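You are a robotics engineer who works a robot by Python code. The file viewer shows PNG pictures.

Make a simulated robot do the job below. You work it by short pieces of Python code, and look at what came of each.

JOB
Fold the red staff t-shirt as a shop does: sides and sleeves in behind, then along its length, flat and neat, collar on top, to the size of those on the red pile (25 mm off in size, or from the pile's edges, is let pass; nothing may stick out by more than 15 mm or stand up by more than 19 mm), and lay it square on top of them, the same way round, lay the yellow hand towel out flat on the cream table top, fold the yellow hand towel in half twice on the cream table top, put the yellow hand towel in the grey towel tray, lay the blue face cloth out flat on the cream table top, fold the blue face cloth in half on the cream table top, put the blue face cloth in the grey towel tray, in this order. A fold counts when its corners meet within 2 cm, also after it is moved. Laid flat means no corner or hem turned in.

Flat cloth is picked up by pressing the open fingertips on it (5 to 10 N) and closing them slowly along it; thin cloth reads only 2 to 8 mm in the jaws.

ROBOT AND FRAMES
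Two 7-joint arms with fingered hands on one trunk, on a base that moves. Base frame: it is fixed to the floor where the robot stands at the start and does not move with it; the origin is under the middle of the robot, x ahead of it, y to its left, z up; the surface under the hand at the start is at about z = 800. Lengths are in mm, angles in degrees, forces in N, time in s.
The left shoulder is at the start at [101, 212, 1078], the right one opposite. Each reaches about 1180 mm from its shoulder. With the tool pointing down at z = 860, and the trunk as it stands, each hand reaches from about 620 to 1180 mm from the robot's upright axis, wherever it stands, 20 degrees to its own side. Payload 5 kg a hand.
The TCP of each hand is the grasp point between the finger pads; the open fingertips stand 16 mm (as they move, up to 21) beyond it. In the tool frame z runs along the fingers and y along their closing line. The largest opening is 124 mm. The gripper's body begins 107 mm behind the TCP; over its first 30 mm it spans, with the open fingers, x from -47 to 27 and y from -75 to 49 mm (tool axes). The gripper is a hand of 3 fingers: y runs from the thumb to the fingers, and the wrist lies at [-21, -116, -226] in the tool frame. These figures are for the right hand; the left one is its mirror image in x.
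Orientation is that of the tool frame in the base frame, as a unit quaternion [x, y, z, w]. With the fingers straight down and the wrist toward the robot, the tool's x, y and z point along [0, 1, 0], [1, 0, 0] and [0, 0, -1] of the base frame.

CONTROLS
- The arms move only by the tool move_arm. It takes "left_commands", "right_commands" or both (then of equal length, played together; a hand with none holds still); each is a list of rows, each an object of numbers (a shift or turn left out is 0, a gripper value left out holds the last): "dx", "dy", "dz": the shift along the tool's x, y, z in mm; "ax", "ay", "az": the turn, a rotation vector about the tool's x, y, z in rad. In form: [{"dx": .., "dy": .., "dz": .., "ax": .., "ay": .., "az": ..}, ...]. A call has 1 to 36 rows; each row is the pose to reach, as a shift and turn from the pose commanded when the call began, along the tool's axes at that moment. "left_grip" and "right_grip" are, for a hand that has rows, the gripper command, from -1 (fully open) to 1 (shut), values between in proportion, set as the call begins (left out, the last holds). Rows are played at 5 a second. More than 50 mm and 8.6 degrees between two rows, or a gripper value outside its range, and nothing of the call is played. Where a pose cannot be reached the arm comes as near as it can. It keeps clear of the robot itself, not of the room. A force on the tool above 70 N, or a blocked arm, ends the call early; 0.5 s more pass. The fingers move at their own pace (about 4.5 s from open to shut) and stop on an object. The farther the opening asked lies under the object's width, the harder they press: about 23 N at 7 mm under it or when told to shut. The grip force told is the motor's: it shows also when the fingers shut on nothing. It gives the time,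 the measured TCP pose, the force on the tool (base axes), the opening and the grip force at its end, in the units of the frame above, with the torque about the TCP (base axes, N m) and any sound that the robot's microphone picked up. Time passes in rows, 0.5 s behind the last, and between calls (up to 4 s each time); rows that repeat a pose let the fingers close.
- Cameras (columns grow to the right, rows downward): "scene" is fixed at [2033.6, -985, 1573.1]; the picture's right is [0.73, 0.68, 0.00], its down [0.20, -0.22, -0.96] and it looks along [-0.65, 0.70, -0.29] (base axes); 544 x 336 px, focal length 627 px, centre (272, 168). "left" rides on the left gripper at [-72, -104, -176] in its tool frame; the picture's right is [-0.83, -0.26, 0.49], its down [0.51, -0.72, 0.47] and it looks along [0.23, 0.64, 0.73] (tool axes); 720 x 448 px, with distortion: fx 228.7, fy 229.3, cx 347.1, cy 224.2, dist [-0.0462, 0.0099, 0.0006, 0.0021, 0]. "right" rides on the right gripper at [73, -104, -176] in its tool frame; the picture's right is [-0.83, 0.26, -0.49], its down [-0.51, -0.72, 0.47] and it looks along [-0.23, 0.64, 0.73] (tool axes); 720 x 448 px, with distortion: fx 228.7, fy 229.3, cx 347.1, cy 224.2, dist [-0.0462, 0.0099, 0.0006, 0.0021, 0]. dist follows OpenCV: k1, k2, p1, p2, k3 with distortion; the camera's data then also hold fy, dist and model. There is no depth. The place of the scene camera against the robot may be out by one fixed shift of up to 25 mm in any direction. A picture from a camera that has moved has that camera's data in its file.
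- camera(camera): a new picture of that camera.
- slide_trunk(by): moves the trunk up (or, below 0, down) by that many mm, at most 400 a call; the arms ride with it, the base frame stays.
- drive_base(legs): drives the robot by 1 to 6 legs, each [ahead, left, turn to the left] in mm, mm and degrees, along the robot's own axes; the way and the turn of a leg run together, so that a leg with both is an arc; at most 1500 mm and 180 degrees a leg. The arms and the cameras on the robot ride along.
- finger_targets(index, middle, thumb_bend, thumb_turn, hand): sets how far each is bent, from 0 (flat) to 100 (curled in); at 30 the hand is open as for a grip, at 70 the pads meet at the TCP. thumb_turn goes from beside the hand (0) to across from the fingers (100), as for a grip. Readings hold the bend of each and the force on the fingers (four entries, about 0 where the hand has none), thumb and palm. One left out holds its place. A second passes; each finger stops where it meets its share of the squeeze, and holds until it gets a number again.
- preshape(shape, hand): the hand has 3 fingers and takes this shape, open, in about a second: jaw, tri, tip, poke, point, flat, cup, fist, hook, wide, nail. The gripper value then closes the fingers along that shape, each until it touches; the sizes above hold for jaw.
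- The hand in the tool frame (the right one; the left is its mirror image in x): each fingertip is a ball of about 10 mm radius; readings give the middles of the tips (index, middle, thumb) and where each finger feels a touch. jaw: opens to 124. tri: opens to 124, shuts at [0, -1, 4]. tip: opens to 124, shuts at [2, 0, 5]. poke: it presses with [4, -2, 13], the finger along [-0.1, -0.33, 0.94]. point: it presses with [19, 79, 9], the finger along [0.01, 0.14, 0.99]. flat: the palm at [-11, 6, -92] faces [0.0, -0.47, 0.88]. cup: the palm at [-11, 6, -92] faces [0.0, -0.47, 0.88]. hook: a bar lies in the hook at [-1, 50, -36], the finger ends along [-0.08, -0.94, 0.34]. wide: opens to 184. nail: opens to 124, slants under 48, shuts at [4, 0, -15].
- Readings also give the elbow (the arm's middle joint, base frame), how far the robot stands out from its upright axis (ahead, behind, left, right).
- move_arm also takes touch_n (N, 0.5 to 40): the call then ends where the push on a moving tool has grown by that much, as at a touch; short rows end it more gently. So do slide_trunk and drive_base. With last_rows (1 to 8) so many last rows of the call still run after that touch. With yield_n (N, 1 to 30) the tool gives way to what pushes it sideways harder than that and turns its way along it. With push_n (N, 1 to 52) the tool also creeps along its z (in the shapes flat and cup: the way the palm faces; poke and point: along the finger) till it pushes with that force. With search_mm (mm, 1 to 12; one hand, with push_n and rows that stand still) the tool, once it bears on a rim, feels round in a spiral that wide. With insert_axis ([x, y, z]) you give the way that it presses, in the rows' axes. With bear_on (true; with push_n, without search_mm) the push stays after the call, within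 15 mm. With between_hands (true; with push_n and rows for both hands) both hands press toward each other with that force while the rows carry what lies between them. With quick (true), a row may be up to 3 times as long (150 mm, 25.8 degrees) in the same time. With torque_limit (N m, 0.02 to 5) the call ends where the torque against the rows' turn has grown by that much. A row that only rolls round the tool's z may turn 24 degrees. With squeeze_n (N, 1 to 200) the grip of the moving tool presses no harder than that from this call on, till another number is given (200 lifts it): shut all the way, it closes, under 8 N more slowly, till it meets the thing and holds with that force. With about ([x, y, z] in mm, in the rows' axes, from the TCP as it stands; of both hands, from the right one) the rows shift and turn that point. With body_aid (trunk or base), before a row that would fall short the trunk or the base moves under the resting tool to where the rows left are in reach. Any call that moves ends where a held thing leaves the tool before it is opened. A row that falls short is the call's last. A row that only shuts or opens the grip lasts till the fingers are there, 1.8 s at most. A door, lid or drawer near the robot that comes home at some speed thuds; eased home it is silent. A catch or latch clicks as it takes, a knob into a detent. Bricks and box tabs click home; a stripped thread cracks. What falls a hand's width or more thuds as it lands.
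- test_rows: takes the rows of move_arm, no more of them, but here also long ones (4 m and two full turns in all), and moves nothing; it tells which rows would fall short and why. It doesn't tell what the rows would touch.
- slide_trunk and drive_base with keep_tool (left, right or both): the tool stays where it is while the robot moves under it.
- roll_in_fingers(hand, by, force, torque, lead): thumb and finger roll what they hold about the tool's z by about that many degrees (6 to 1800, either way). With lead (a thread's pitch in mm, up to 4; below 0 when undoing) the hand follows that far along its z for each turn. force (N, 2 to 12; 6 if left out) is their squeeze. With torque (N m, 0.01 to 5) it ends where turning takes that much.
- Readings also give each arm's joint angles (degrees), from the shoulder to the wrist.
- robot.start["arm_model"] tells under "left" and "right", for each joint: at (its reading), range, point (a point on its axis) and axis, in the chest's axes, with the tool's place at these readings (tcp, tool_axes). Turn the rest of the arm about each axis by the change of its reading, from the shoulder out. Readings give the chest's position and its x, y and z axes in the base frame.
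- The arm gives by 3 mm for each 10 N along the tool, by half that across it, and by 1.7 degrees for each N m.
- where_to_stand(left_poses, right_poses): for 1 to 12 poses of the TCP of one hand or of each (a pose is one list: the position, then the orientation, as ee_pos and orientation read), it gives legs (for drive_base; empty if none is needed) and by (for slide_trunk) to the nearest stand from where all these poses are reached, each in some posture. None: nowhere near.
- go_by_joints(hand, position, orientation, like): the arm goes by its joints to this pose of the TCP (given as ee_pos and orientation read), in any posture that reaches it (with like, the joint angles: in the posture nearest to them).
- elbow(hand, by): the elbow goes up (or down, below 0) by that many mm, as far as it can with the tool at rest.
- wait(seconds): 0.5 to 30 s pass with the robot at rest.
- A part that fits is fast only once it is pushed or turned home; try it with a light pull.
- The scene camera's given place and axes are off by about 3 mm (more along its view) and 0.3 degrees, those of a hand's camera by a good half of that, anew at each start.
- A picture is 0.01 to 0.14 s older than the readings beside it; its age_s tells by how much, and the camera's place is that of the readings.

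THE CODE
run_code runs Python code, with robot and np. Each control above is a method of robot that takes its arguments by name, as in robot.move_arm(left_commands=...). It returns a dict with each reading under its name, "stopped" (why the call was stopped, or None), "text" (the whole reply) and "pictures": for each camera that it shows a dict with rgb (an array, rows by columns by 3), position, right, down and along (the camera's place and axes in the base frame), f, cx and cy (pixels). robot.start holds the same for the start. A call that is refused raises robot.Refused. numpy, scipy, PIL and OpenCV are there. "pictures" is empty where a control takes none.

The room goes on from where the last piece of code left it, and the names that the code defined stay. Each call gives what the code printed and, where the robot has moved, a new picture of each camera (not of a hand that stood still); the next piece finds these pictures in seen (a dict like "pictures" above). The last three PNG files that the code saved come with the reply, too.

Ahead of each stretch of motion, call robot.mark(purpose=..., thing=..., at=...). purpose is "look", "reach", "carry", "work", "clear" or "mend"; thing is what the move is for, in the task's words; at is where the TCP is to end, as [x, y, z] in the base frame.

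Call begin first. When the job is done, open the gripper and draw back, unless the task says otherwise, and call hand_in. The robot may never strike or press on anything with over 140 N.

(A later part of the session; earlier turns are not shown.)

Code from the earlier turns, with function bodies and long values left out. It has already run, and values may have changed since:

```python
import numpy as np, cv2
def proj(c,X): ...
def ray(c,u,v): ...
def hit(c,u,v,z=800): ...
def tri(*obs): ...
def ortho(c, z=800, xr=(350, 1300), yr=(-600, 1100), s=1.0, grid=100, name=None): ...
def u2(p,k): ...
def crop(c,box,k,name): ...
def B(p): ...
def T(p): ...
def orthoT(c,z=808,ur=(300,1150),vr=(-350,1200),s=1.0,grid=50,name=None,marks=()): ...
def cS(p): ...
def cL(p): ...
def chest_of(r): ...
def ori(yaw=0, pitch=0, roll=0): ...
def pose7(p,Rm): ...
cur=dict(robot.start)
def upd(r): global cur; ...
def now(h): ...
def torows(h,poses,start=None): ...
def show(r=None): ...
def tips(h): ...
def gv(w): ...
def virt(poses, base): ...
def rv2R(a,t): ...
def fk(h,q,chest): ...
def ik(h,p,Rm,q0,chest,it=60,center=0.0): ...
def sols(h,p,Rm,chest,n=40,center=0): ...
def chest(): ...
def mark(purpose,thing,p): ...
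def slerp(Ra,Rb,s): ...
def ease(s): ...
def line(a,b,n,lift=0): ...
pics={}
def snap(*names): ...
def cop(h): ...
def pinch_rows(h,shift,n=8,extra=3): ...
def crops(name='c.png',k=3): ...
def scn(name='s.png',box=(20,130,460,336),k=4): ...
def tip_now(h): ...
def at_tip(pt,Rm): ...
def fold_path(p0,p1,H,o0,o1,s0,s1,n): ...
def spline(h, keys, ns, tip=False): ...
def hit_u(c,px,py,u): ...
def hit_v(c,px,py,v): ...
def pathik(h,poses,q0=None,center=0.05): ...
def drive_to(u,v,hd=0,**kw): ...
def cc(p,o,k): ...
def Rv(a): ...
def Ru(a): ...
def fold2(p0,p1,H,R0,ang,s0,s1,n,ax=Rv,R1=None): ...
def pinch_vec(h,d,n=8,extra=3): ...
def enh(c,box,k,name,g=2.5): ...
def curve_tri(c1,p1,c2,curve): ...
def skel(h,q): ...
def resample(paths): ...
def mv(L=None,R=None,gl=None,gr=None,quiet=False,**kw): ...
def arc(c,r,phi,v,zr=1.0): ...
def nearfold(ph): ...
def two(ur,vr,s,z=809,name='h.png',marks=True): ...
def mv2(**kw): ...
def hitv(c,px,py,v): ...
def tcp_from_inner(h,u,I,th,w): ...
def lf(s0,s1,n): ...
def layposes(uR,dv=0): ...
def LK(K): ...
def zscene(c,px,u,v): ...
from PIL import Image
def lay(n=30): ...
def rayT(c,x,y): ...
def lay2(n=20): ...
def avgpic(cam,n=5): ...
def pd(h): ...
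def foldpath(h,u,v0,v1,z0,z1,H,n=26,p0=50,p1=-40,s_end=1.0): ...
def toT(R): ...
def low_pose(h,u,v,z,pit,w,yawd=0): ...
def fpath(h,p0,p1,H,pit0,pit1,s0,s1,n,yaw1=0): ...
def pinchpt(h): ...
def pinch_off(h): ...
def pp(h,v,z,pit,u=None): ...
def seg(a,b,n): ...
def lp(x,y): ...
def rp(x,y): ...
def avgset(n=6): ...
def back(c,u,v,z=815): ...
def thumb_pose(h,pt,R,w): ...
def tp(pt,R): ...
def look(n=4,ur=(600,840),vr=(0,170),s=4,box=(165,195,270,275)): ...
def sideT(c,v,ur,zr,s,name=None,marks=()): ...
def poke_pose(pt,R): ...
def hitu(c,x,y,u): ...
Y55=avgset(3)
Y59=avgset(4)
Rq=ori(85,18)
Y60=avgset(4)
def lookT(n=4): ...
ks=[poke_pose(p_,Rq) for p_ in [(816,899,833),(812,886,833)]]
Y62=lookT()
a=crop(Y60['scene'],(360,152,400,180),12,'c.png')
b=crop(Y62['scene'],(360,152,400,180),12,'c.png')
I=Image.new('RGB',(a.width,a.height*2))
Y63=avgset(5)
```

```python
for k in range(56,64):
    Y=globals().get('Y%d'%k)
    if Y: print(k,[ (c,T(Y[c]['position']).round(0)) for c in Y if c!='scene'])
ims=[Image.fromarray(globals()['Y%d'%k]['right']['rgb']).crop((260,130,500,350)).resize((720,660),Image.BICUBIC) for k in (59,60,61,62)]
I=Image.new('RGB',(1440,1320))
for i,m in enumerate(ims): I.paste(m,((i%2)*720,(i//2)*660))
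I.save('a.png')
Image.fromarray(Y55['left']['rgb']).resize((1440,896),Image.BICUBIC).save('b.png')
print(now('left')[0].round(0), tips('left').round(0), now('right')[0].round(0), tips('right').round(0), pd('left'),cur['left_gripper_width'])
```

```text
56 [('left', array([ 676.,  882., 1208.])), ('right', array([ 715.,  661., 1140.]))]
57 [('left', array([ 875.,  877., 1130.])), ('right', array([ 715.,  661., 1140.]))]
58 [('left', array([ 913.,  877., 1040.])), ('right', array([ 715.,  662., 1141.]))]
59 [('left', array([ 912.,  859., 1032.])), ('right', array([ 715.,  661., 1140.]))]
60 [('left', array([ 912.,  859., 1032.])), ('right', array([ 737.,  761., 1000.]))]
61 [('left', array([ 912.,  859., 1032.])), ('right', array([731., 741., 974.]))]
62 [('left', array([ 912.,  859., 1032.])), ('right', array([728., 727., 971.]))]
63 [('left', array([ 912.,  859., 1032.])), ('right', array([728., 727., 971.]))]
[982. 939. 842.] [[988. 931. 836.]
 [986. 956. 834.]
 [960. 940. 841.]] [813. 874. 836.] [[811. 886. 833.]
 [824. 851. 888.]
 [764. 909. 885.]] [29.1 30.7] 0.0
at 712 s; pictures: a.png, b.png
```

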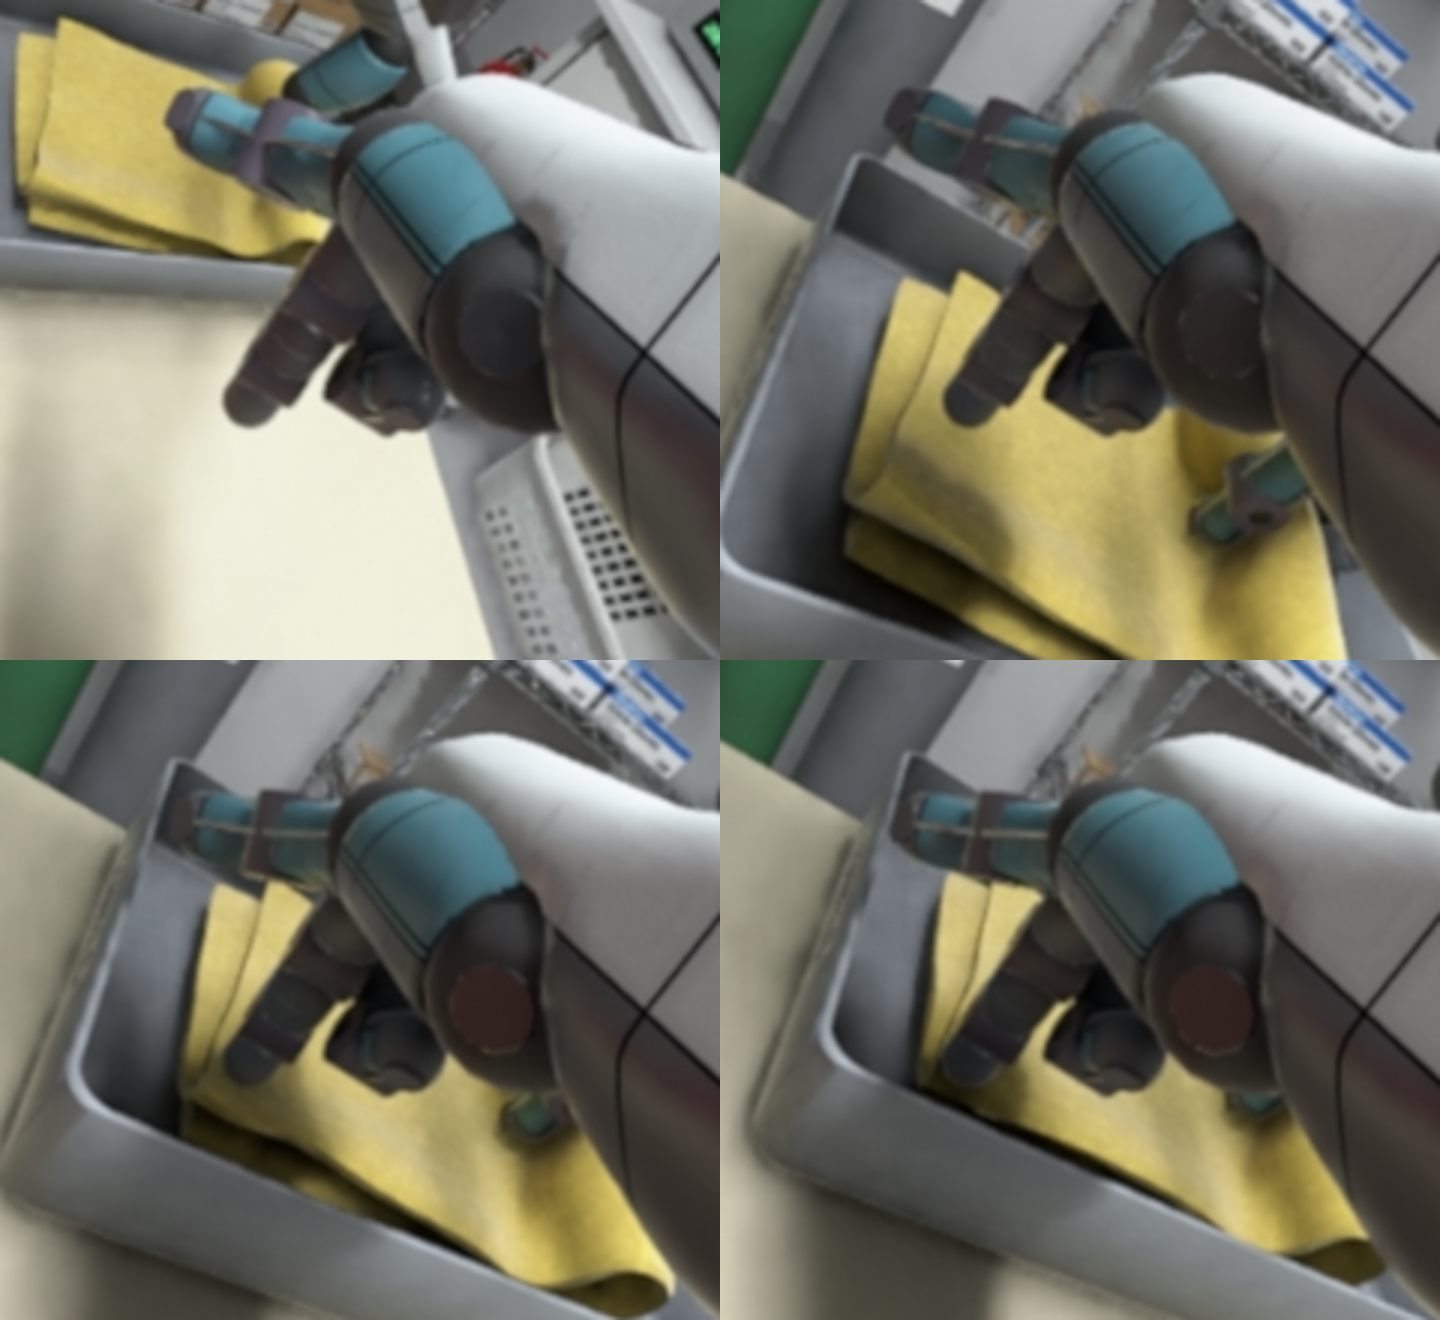

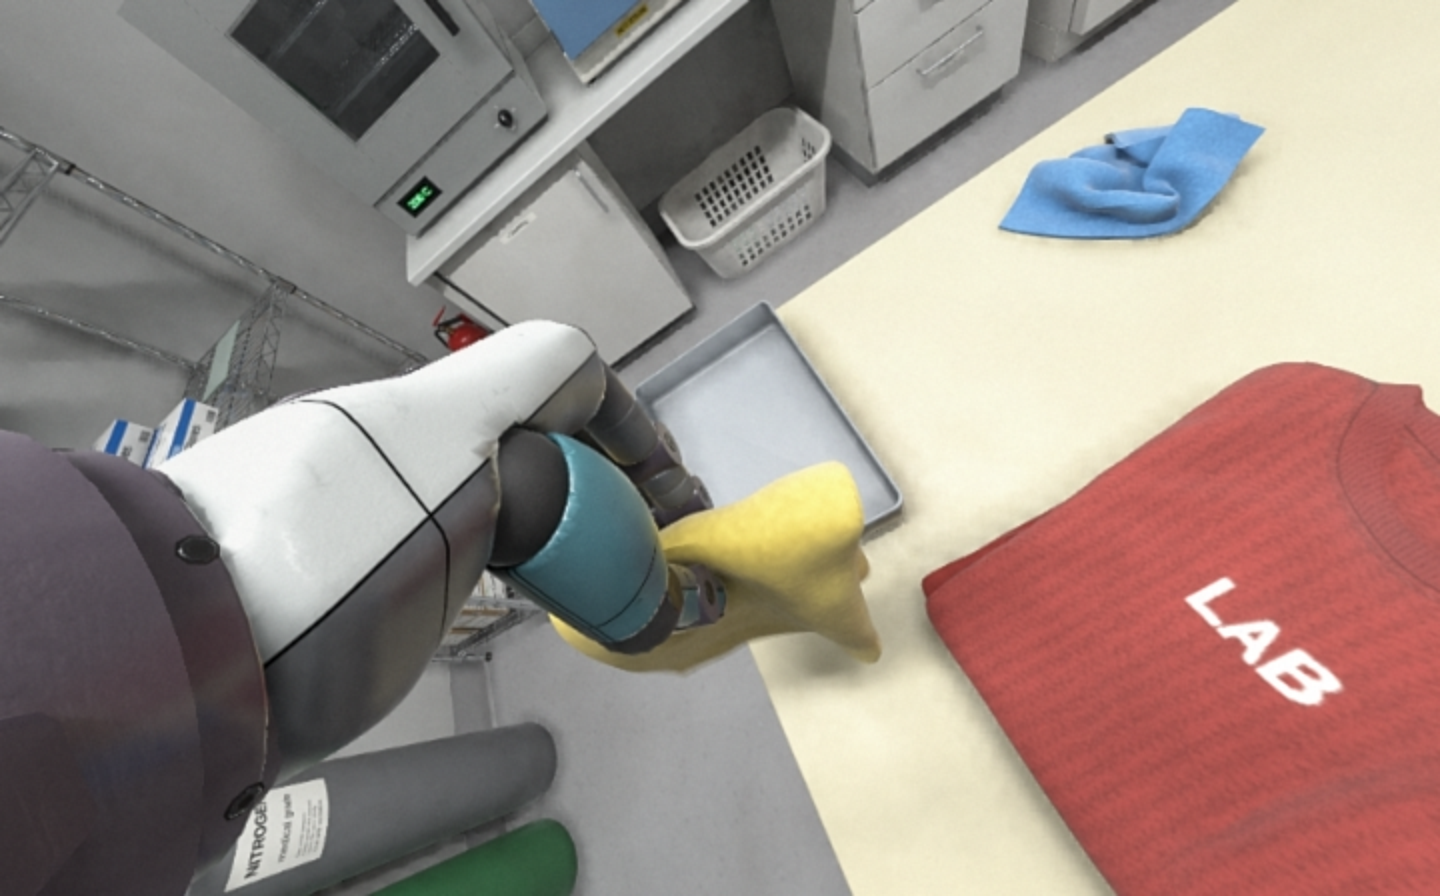

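```python
pL,RL=now('left'); pR,RR=now('right')
Rq=ori(85,18)
Rr=spline('right',[(pR+[0,0,14],RR),poke_pose((812,905,880),ori(85,12))],[4,8])
L=[(pL+np.array([-2,0,1])*min(1,(i+1)/6),RL) for i in range(12)]
print(robot.test_rows(left_commands=torows('left',L),right_commands=torows('right',Rr))['text'][:300])
mark('clear','yellow hand towel',pL+[0,0,50])
r=mv2(L=L,R=Rr,gl=gv(62))
print(tips('left').round(0),cur['left_finger forces'])
Y64=avgset(4); pics.update(Y64)
crop(Y64['left'],(230,150,530,448),3,'a.png'); crop(Y64['right'],(260,130,500,350),4,'b.png'); crop(Y64['scene'],(330,110,450,210),7,'c.png')
```

```text
every row is in reach
left fingertips at the last pose, as now bent (base frame): [[862.0, 1048.0, 837.0], [856.0, 1072.0, 835.0], [833.0, 1053.0, 841.0]]
right fingertips at the last pose, as now bent (base frame): [[692.0, 999.0, 881.0], [709.0, 973.0, 939.0], [642.0, 1023.0, 930.0]]
t 714.7 stopped: None
  left [980.6 939.4 842.5] F [-0.3, -0.1, -0.6] w 61.9 g 0.0 q [88, 37, -59, 48, 58, -59, 15] elb [ 454.  968. 1119.]
  right [814.4 893.6 884.6] F [0.2, 0.1, 0.1] w 0.0 g 0.0 q [98, -10, -88, 42, 111, -44, -50] elb [ 532.  405. 1152.]
[[1021.  936.  831.]
 [1018.  960.  832.]
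 [ 938.  934.  844.]] [0.1, 0.1, 0.1, 0.0, 0.1, 0.0]
at 715 s; pictures: scene, right, left, a.png, b.png, c.png
```

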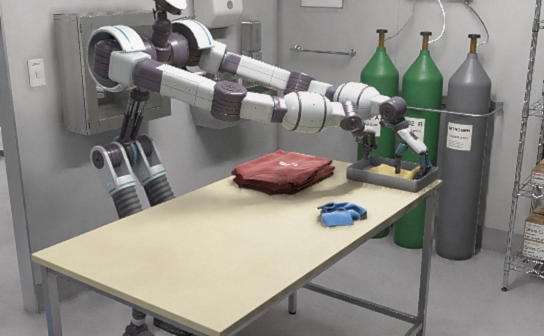

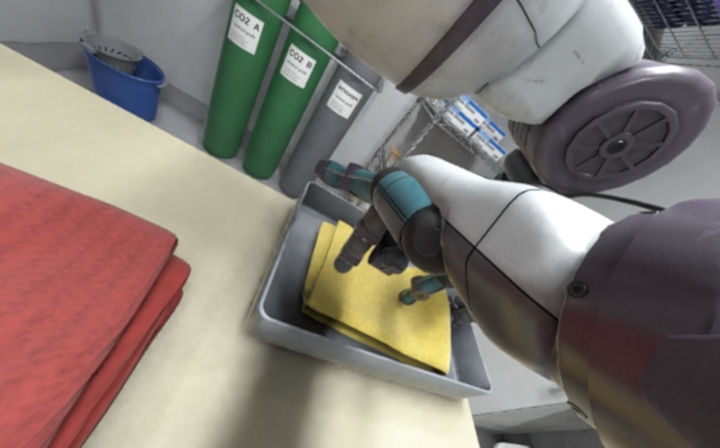

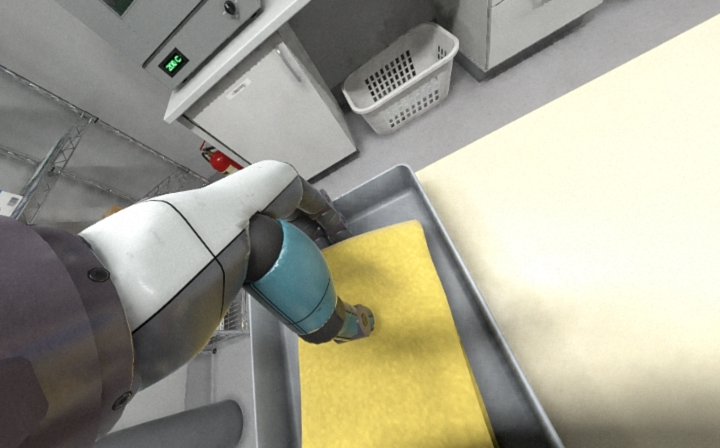

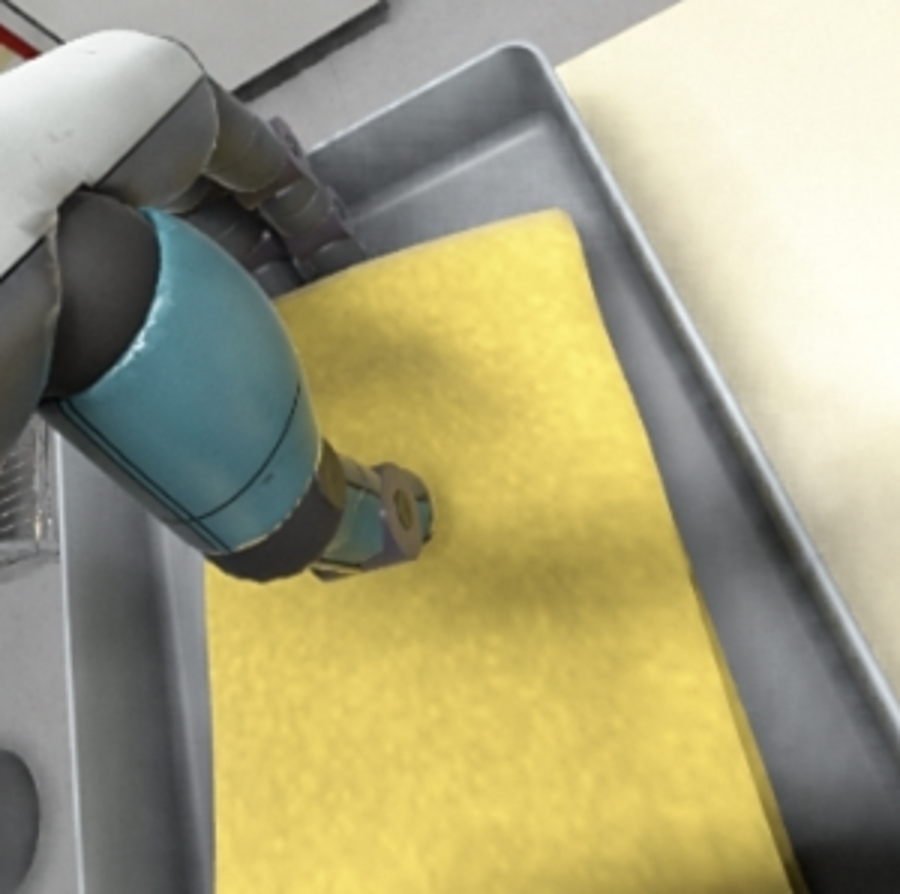

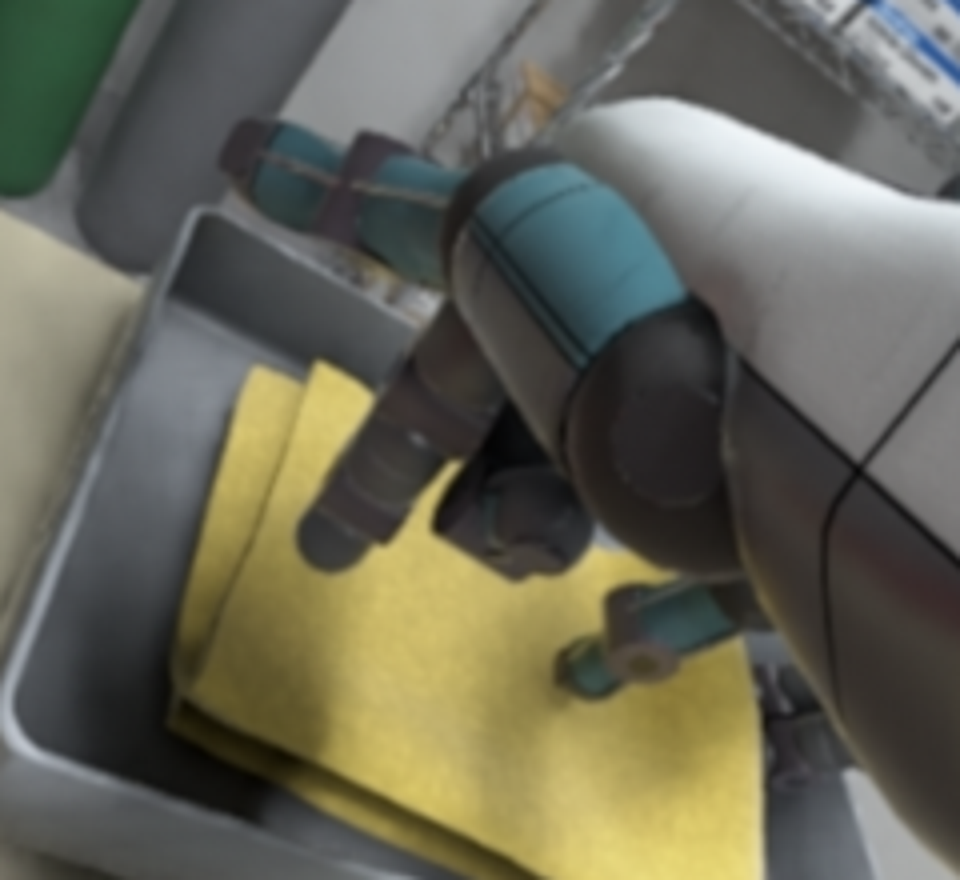

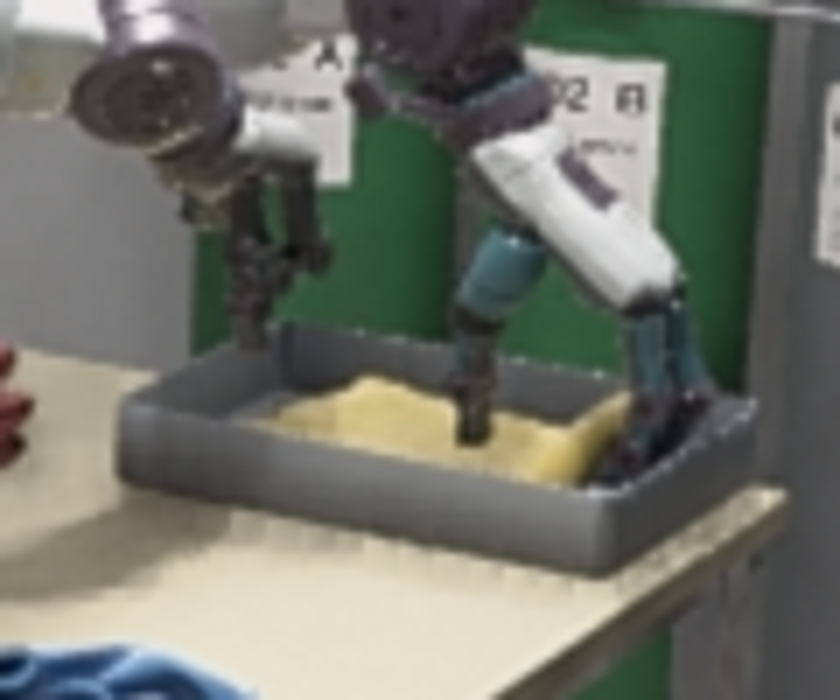

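```python
cl,cr,cs=Y64['left'],Y64['right'],Y64['scene']
for nm,px in [('fold@index',(230+340/3,150+268/3)),('fold right end',(230+560/3,150+210/3)),('fold left',(230+280/3,150+293/3))]:
    print(nm,[T(hit(cl,*px,z)).round(0) for z in (830,840,848)])
print('rim',T(hit(cl,230+320/3,150+150/3,852)).round(0),T(hit(cl,230+500/3,150+45/3,852)).round(0),'floor',T(hit(cl,230+380/3,150+205/3,806)).round(0))
for nm,px in [('top',(260+318/4,130+360/4)),('2nd',(260+254/4,130+366/4))]:
    print(nm,[T(hit(cr,*px,z)).round(0) for z in (815,820,825,830)])
    for Yk,pk in ((Y59,{'top':(260+60/3,130+16/3),'2nd':(260+17/3,130+33/3)}),):
        X,res=tri((cr,*px),(Yk['right'],*pk[nm])); print(T(X).round(0),res)
```

```text
fold@index [array([1020.,  939.,  830.]), array([1015.,  935.,  840.]), array([1011.,  932.,  848.])]
fold right end [array([1006.,  863.,  830.]), array([1001.,  863.,  840.]), array([998., 863., 848.])]
fold left [array([1022.,  965.,  830.]), array([1016.,  960.,  840.]), array([1012.,  955.,  848.])]
rim [1054.  927.  852.] [1058.  858.  852.] floor [1052.  925.  806.]
top [array([ 828., 1048.,  815.]), array([ 826., 1042.,  820.]), array([ 824., 1036.,  825.]), array([ 822., 1029.,  830.])]
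[ 838. 1081.  792.] [np.float64(2.3), np.float64(2.3)]
2nd [array([ 802., 1026.,  815.]), array([ 801., 1020.,  820.]), array([ 799., 1014.,  825.]), array([ 797., 1008.,  830.])]
[794. 999. 839.] [np.float64(1.9), np.float64(1.9)]
at 715 s; pictures: none, as the robot has not moved
```

```python
pL,RL=now('left')
Ra=ori(-76,4)
hov=tp((806,1008,858),Ra)
L=spline('left',[(pL+[6,0,8],ori(6,-6)),(pL+[6,0,45],ori(4,-2)),(np.array([900,965,905.]),ori(-36,2)),(hov[0]+[0,0,22],Ra),hov],[3,3,7,7,4])
Rr=spline('right',[poke_pose((800,780,915),ori(82,10)),poke_pose((800,775,915),ori(82,10))],[12,12])
t=robot.test_rows(left_commands=torows('left',L),right_commands=torows('right',Rr))['text']; print(t[:300])
if t.startswith('every'):
    mark('mend','yellow hand towel',hov[0])
    r=mv2(L=L,R=Rr)
    print(tips('left').round(0),cur['left_finger forces'])
    Y65=avgset(4); pics.update(Y65)
    crop(Y65['left'],(290,170,530,400),4,'a.png'); crop(Y65['right'],(240,110,480,330),4,'b.png'); crop(Y65['scene'],(330,110,450,210),7,'c.png')
```

```text
every row is in reach
left fingertips at the last pose, as now bent (base frame): [[696.0, 1021.0, 863.0], [718.0, 1030.0, 863.0], [674.0, 1101.0, 859.0]]
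right fingertips at the last pose, as now bent (base frame): [[696.0, 869.0, 915.0], [712.0, 846.0, 974.0], [639.0, 901.0, 973.0]]
t 720.0 stopped: None
  left [816.3 967.3 865.5] F [0.1, -0.2, -0.5] w 61.9 g 0.2 q [78, 50, -47, 56, 104, -82, -81] elb [ 366. 1054. 1105.]
  right [800.7 765.2 918.7] F [-0.3, -0.1, 0.1] w 0.0 g 0.1 q [104, 8, -93, 68, 107, -40, -35] elb [ 555.  248. 1189.]
[[ 819.  926.  863.]
 [ 842.  931.  863.]
 [ 806. 1008.  858.]] [0.0, 0.0, 0.1, 0.0, 0.0, 0.0]
at 720 s; pictures: scene, right, left, a.png, b.png, c.png
```

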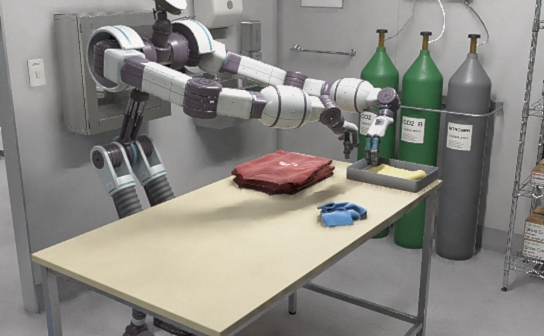

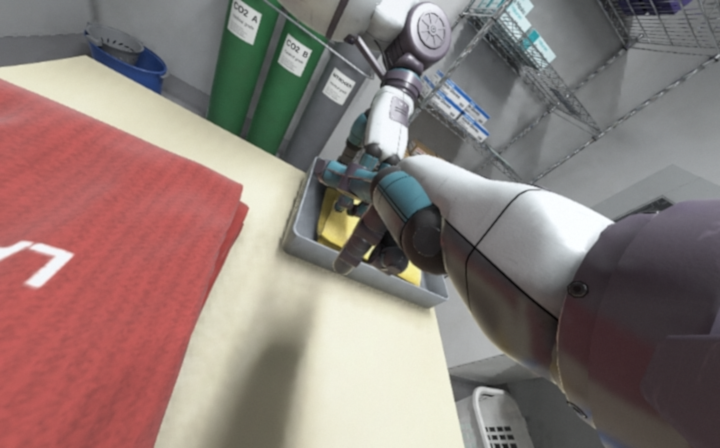

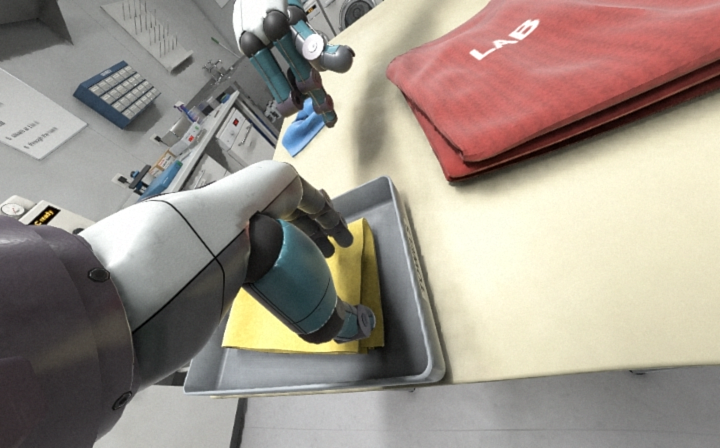

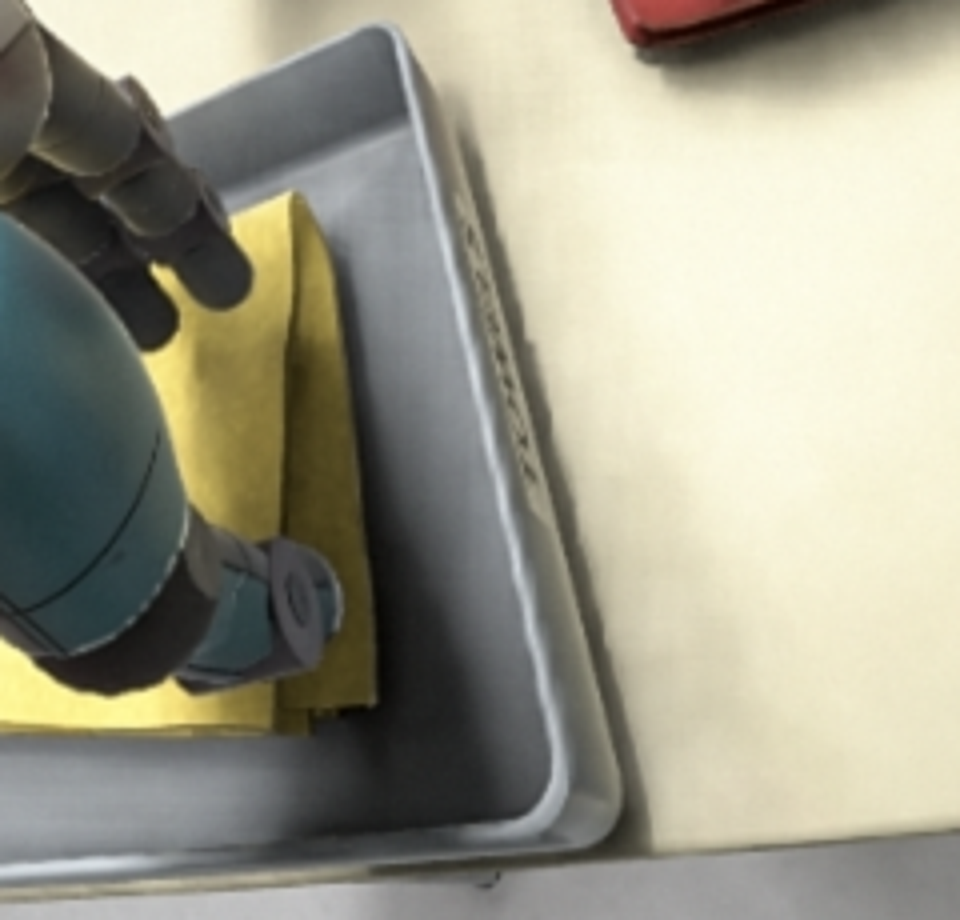

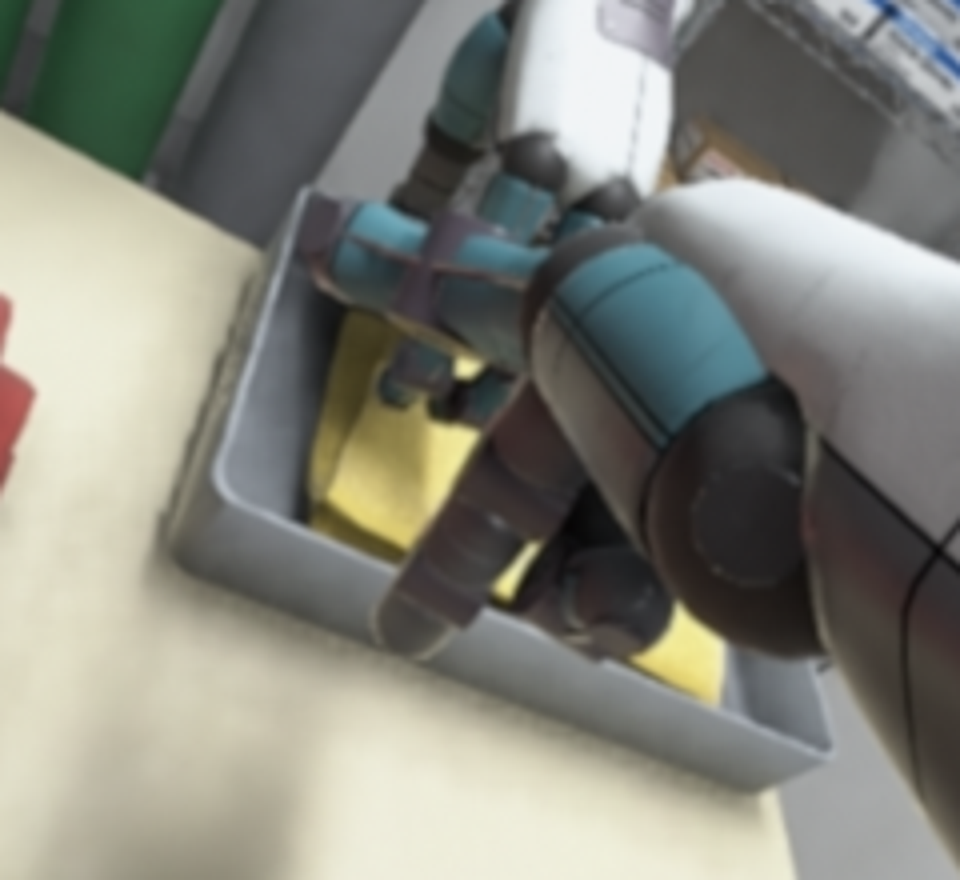

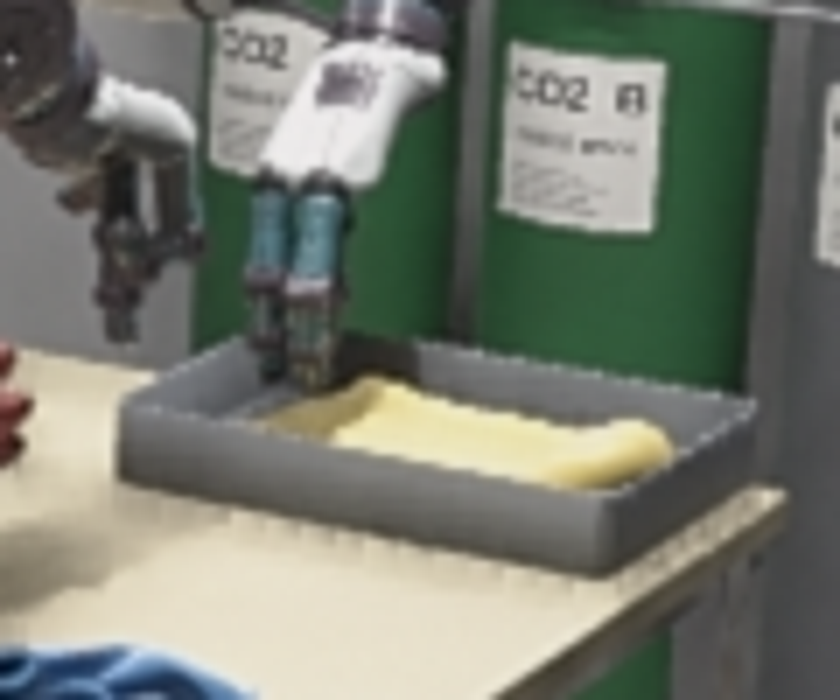

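```python
Y65=avgset(10); pics.update(Y65)
cl=Y65['left']
a=np.array(Image.fromarray(cl['rgb']).crop((335,325,400,370)).resize((1300,900),Image.BICUBIC)).astype(float)
Image.fromarray((255*(a/255)**0.7).astype(np.uint8)).save('a.png')
crop(cl,(210,300,400,380),7,'b.png')
orthoT(cl,818,(760,1060),(850,1060),4,name='h.png',marks=list(tips('left')))
print(T(cl['position']).round(0))
```

```text
[ 719. 1063. 1034.]
at 720 s; pictures: a.png, b.png, h.png
```

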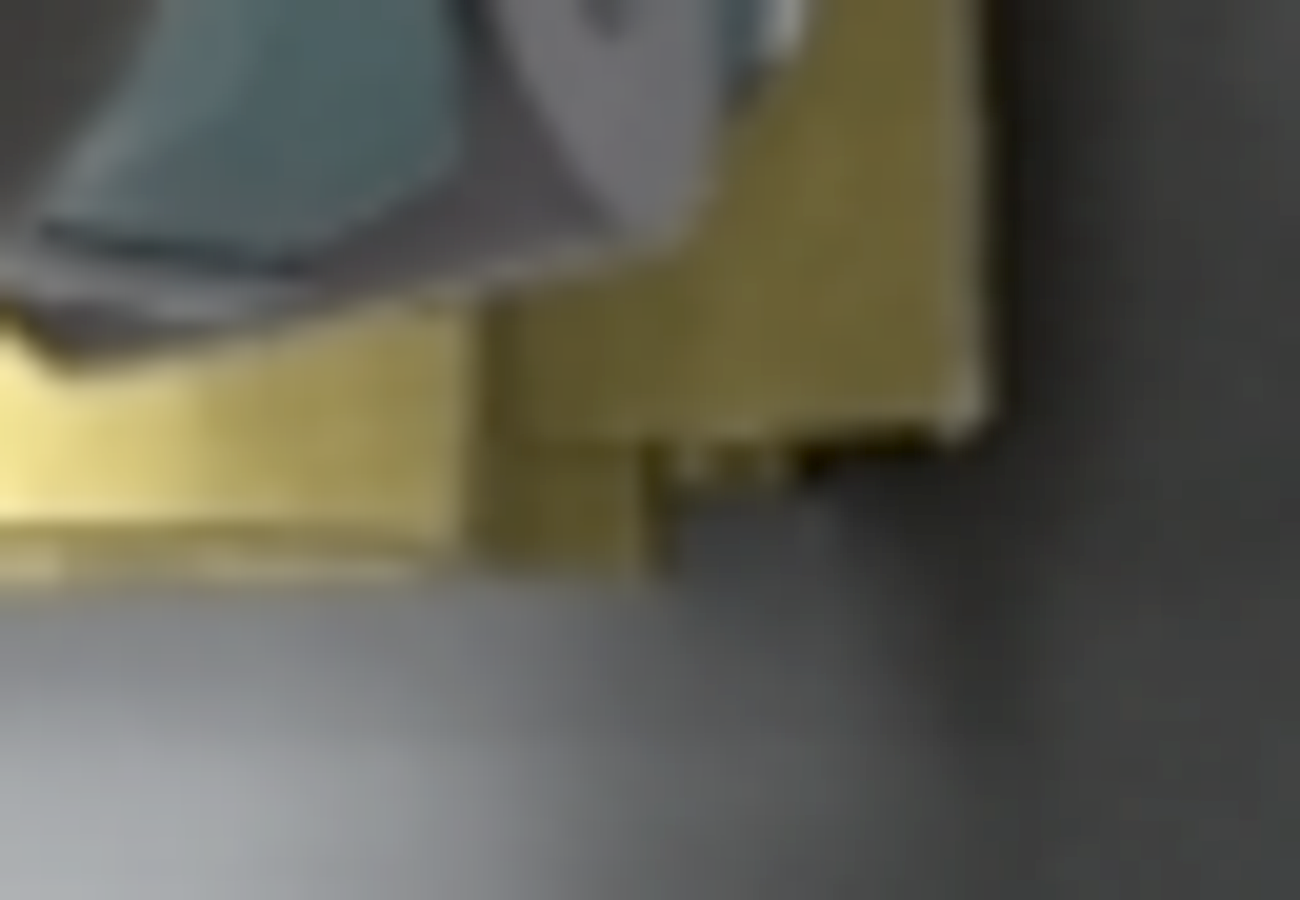

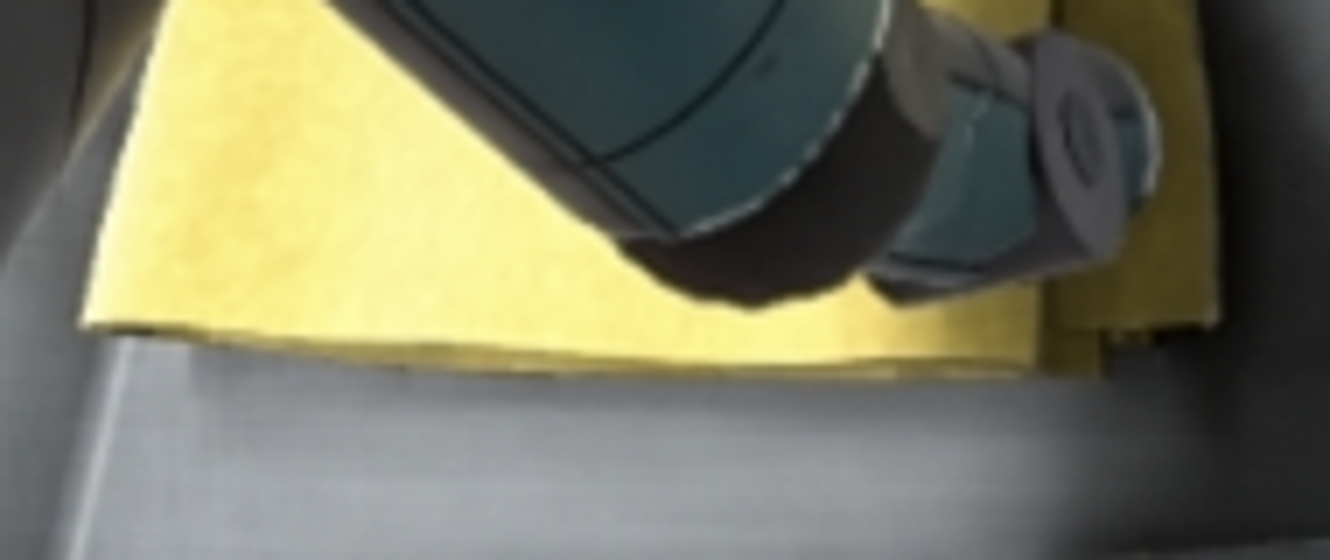

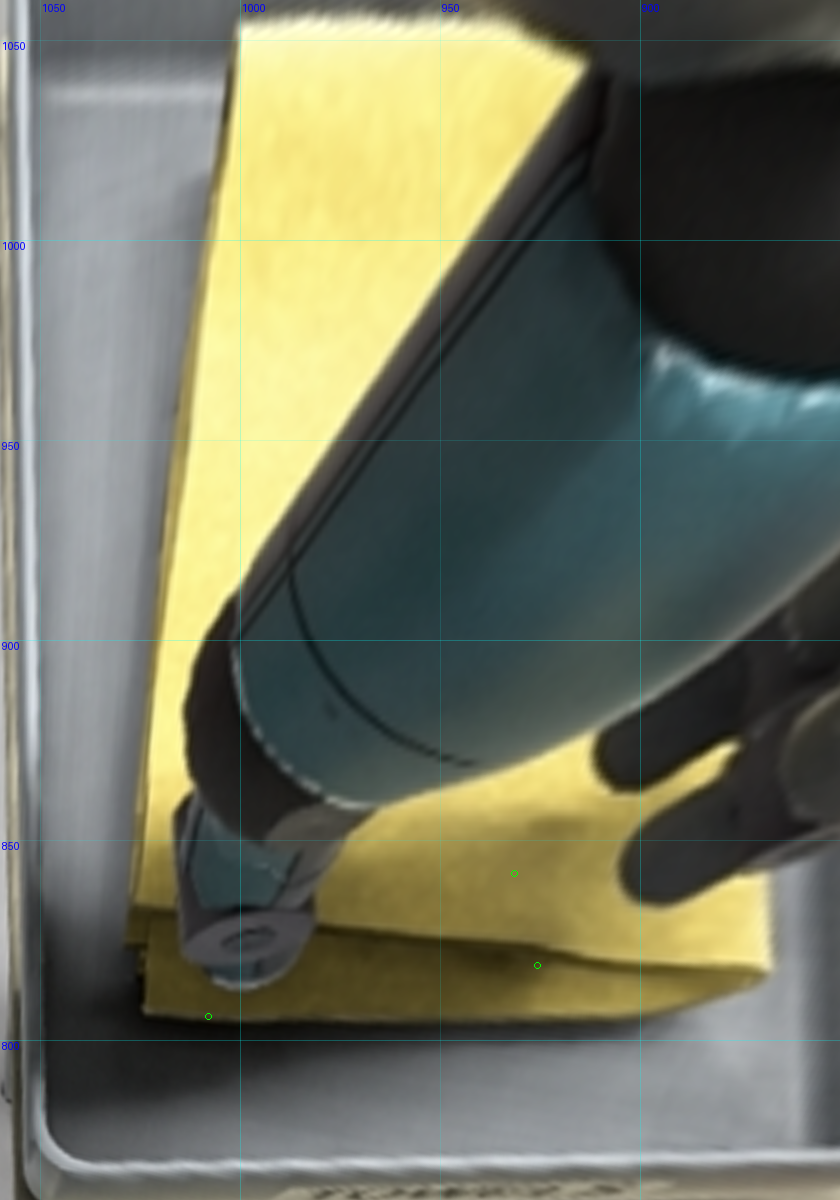

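```python
px=dict(top=(357.8,352),sec=(384,346),third=(367.3,353.2),bot=(373.8,348.5))
for k,z in zip(px,(826,818,814,810)): print(k,T(hit(cl,*px[k],z)).round(0))
for k,p in (('top',(260+318/4-.5,130+360/4-.5)),('sec',(260+254/4-.5,130+366/4-.5))):
    X,res=tri((cl,*px[k]),(Y64['right'],*p)); print(k,T(X).round(0),res)
# hem lines
for p,z in (((290+290/4,170+340/4),828),((290+280/4,170+520/4),826),((290+350/4,170+340/4),818),((290+372/4,170+560/4),818),((290+296/4,170+193/4),828)):
    print(T(hit(cl,*p,z)).round(0))
```

```text
top [ 830. 1028.  826.]
sec [ 806. 1025.  818.]
third [ 826. 1028.  814.]
bot [ 820. 1024.  810.]
top [ 823. 1029.  832.] [np.float64(2.9), np.float64(2.9)]
sec [ 803. 1025.  818.] [np.float64(2.8), np.float64(2.8)]
[817. 931. 828.]
[824. 981. 826.]
[802. 930. 818.]
[803. 993. 818.]
[811. 879. 828.]
at 720 s; pictures: none, as the robot has not moved
```

```python
Ra=ori(-76,14)
a=tp((789,1012,846),Ra); b=tp((789,1012,820.5),Ra); c=tp((805,1012,820.5),Ra)
L=spline('left',[a,b],[3,5])+seg(b,c[0],6)+[c]
t=robot.test_rows(left_commands=torows('left',L))['text']; print(t[:300])
if t.startswith('every'):
    mark('mend','yellow hand towel',c[0])
    r=mv2(L=L,touch_n=4)
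    print(tips('left').round(0),cur['left_finger forces'])
    Y66=avgset(6); pics.update(Y66)
    crop(Y66['left'],(290,170,530,400),4,'a.png'); crop(Y66['right'],(280,150,420,280),7,'b.png'); crop(Y66['scene'],(330,130,450,210),8,'c.png')
```

```text
every row is in reach
left fingertips at the last pose, as now bent (base frame): [[694.0, 1028.0, 840.0], [716.0, 1036.0, 840.0], [672.0, 1106.0, 821.0]]
t 723.9 stopped: None
  left [814.8 974.1 835. ] F [-0.3, 0.0, -1.0] w 61.9 g 0.0 q [75, 48, -43, 48, 112, -82, -91] elb [ 366. 1044. 1083.]
  right [800.7 765.3 918.8] F [-0.1, -0.3, 0.0] w 0.0 g 0.0 q [104, 8, -93, 68, 107, -40, -35] elb [ 555.  247. 1189.]
[[ 817.  933.  839.]
 [ 840.  939.  840.]
 [ 805. 1013.  820.]] [0.1, 0.0, 0.1, 0.1, 0.0, 0.1]
at 724 s; pictures: scene, left, a.png, b.png, c.png
```

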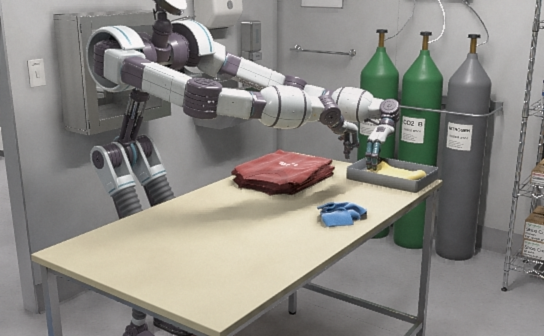

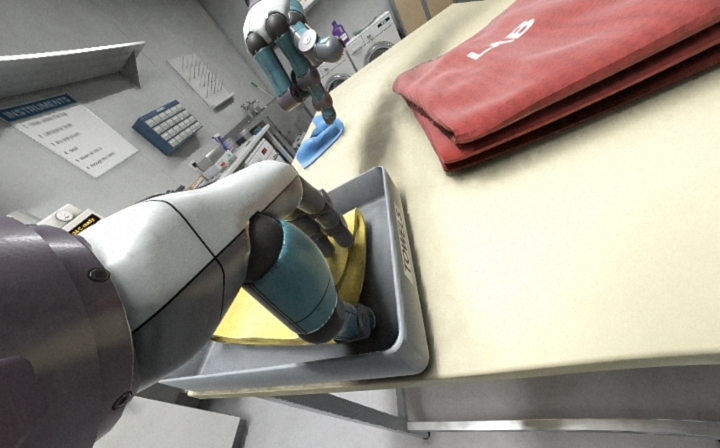

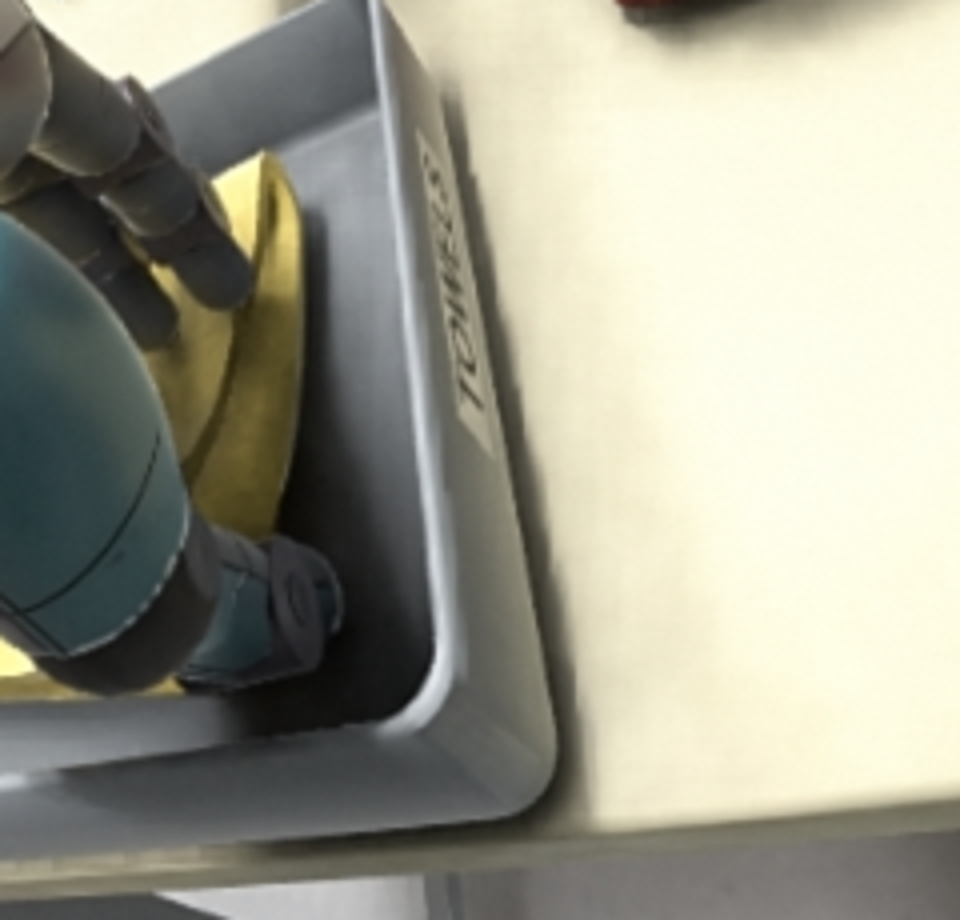

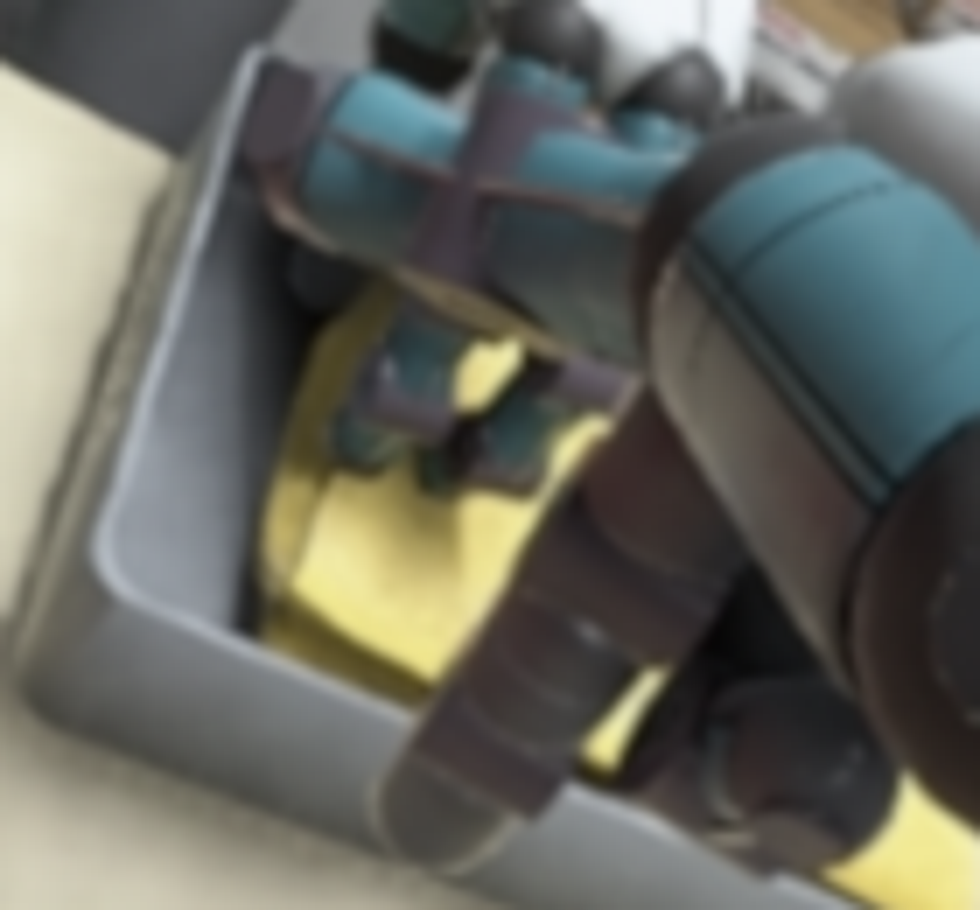

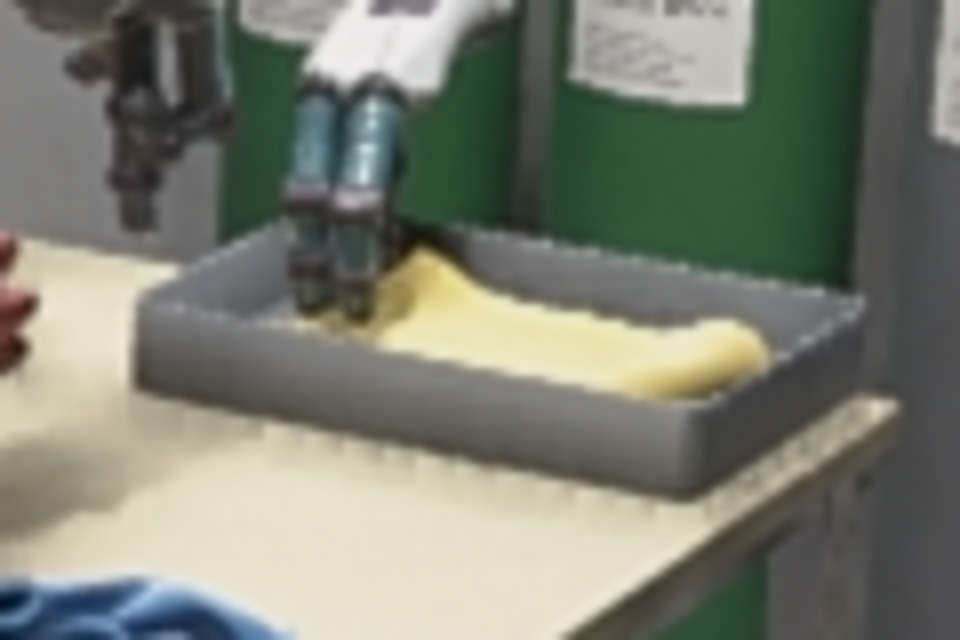

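```python
Y66=avgset(14); pics.update(Y66)
def hitv(c,x,y,v):
    o=T(c['position']); d=T(ray(c,x,y)); return o+d*(v-o[1])/d[1]
a=sideT(Y65['scene'],1026,(770,1070),(795,875),4); b=sideT(Y66['scene'],1026,(770,1070),(795,875),4)
c=sideT(Y65['left'],1024,(770,1070),(795,875),4); d=sideT(Y66['left'],1024,(770,1070),(795,875),4)
I=Image.new('RGB',(1200,1280))
for i,m in enumerate((a,b,c,d)): I.paste(m,(0,320*i))
I.save('a.png')
crop(Y66['left'],(200,270,400,380),7,'b.png')
print(T(Y66['left']['position']).round(0), back(Y66['scene'],761+3,1049,852),back(Y66['scene'],1058,1049,852),back(Y66['scene'],*tips('left')[0]),back(Y66['scene'],*tips('left')[1]))
```

```text
[ 709. 1096.  981.] [372.2049295  155.72650945] [440.00759122 167.8842715 ] [370.5956165  167.50975355] [376.54304907 168.00840664]
at 724 s; pictures: a.png, b.png
```

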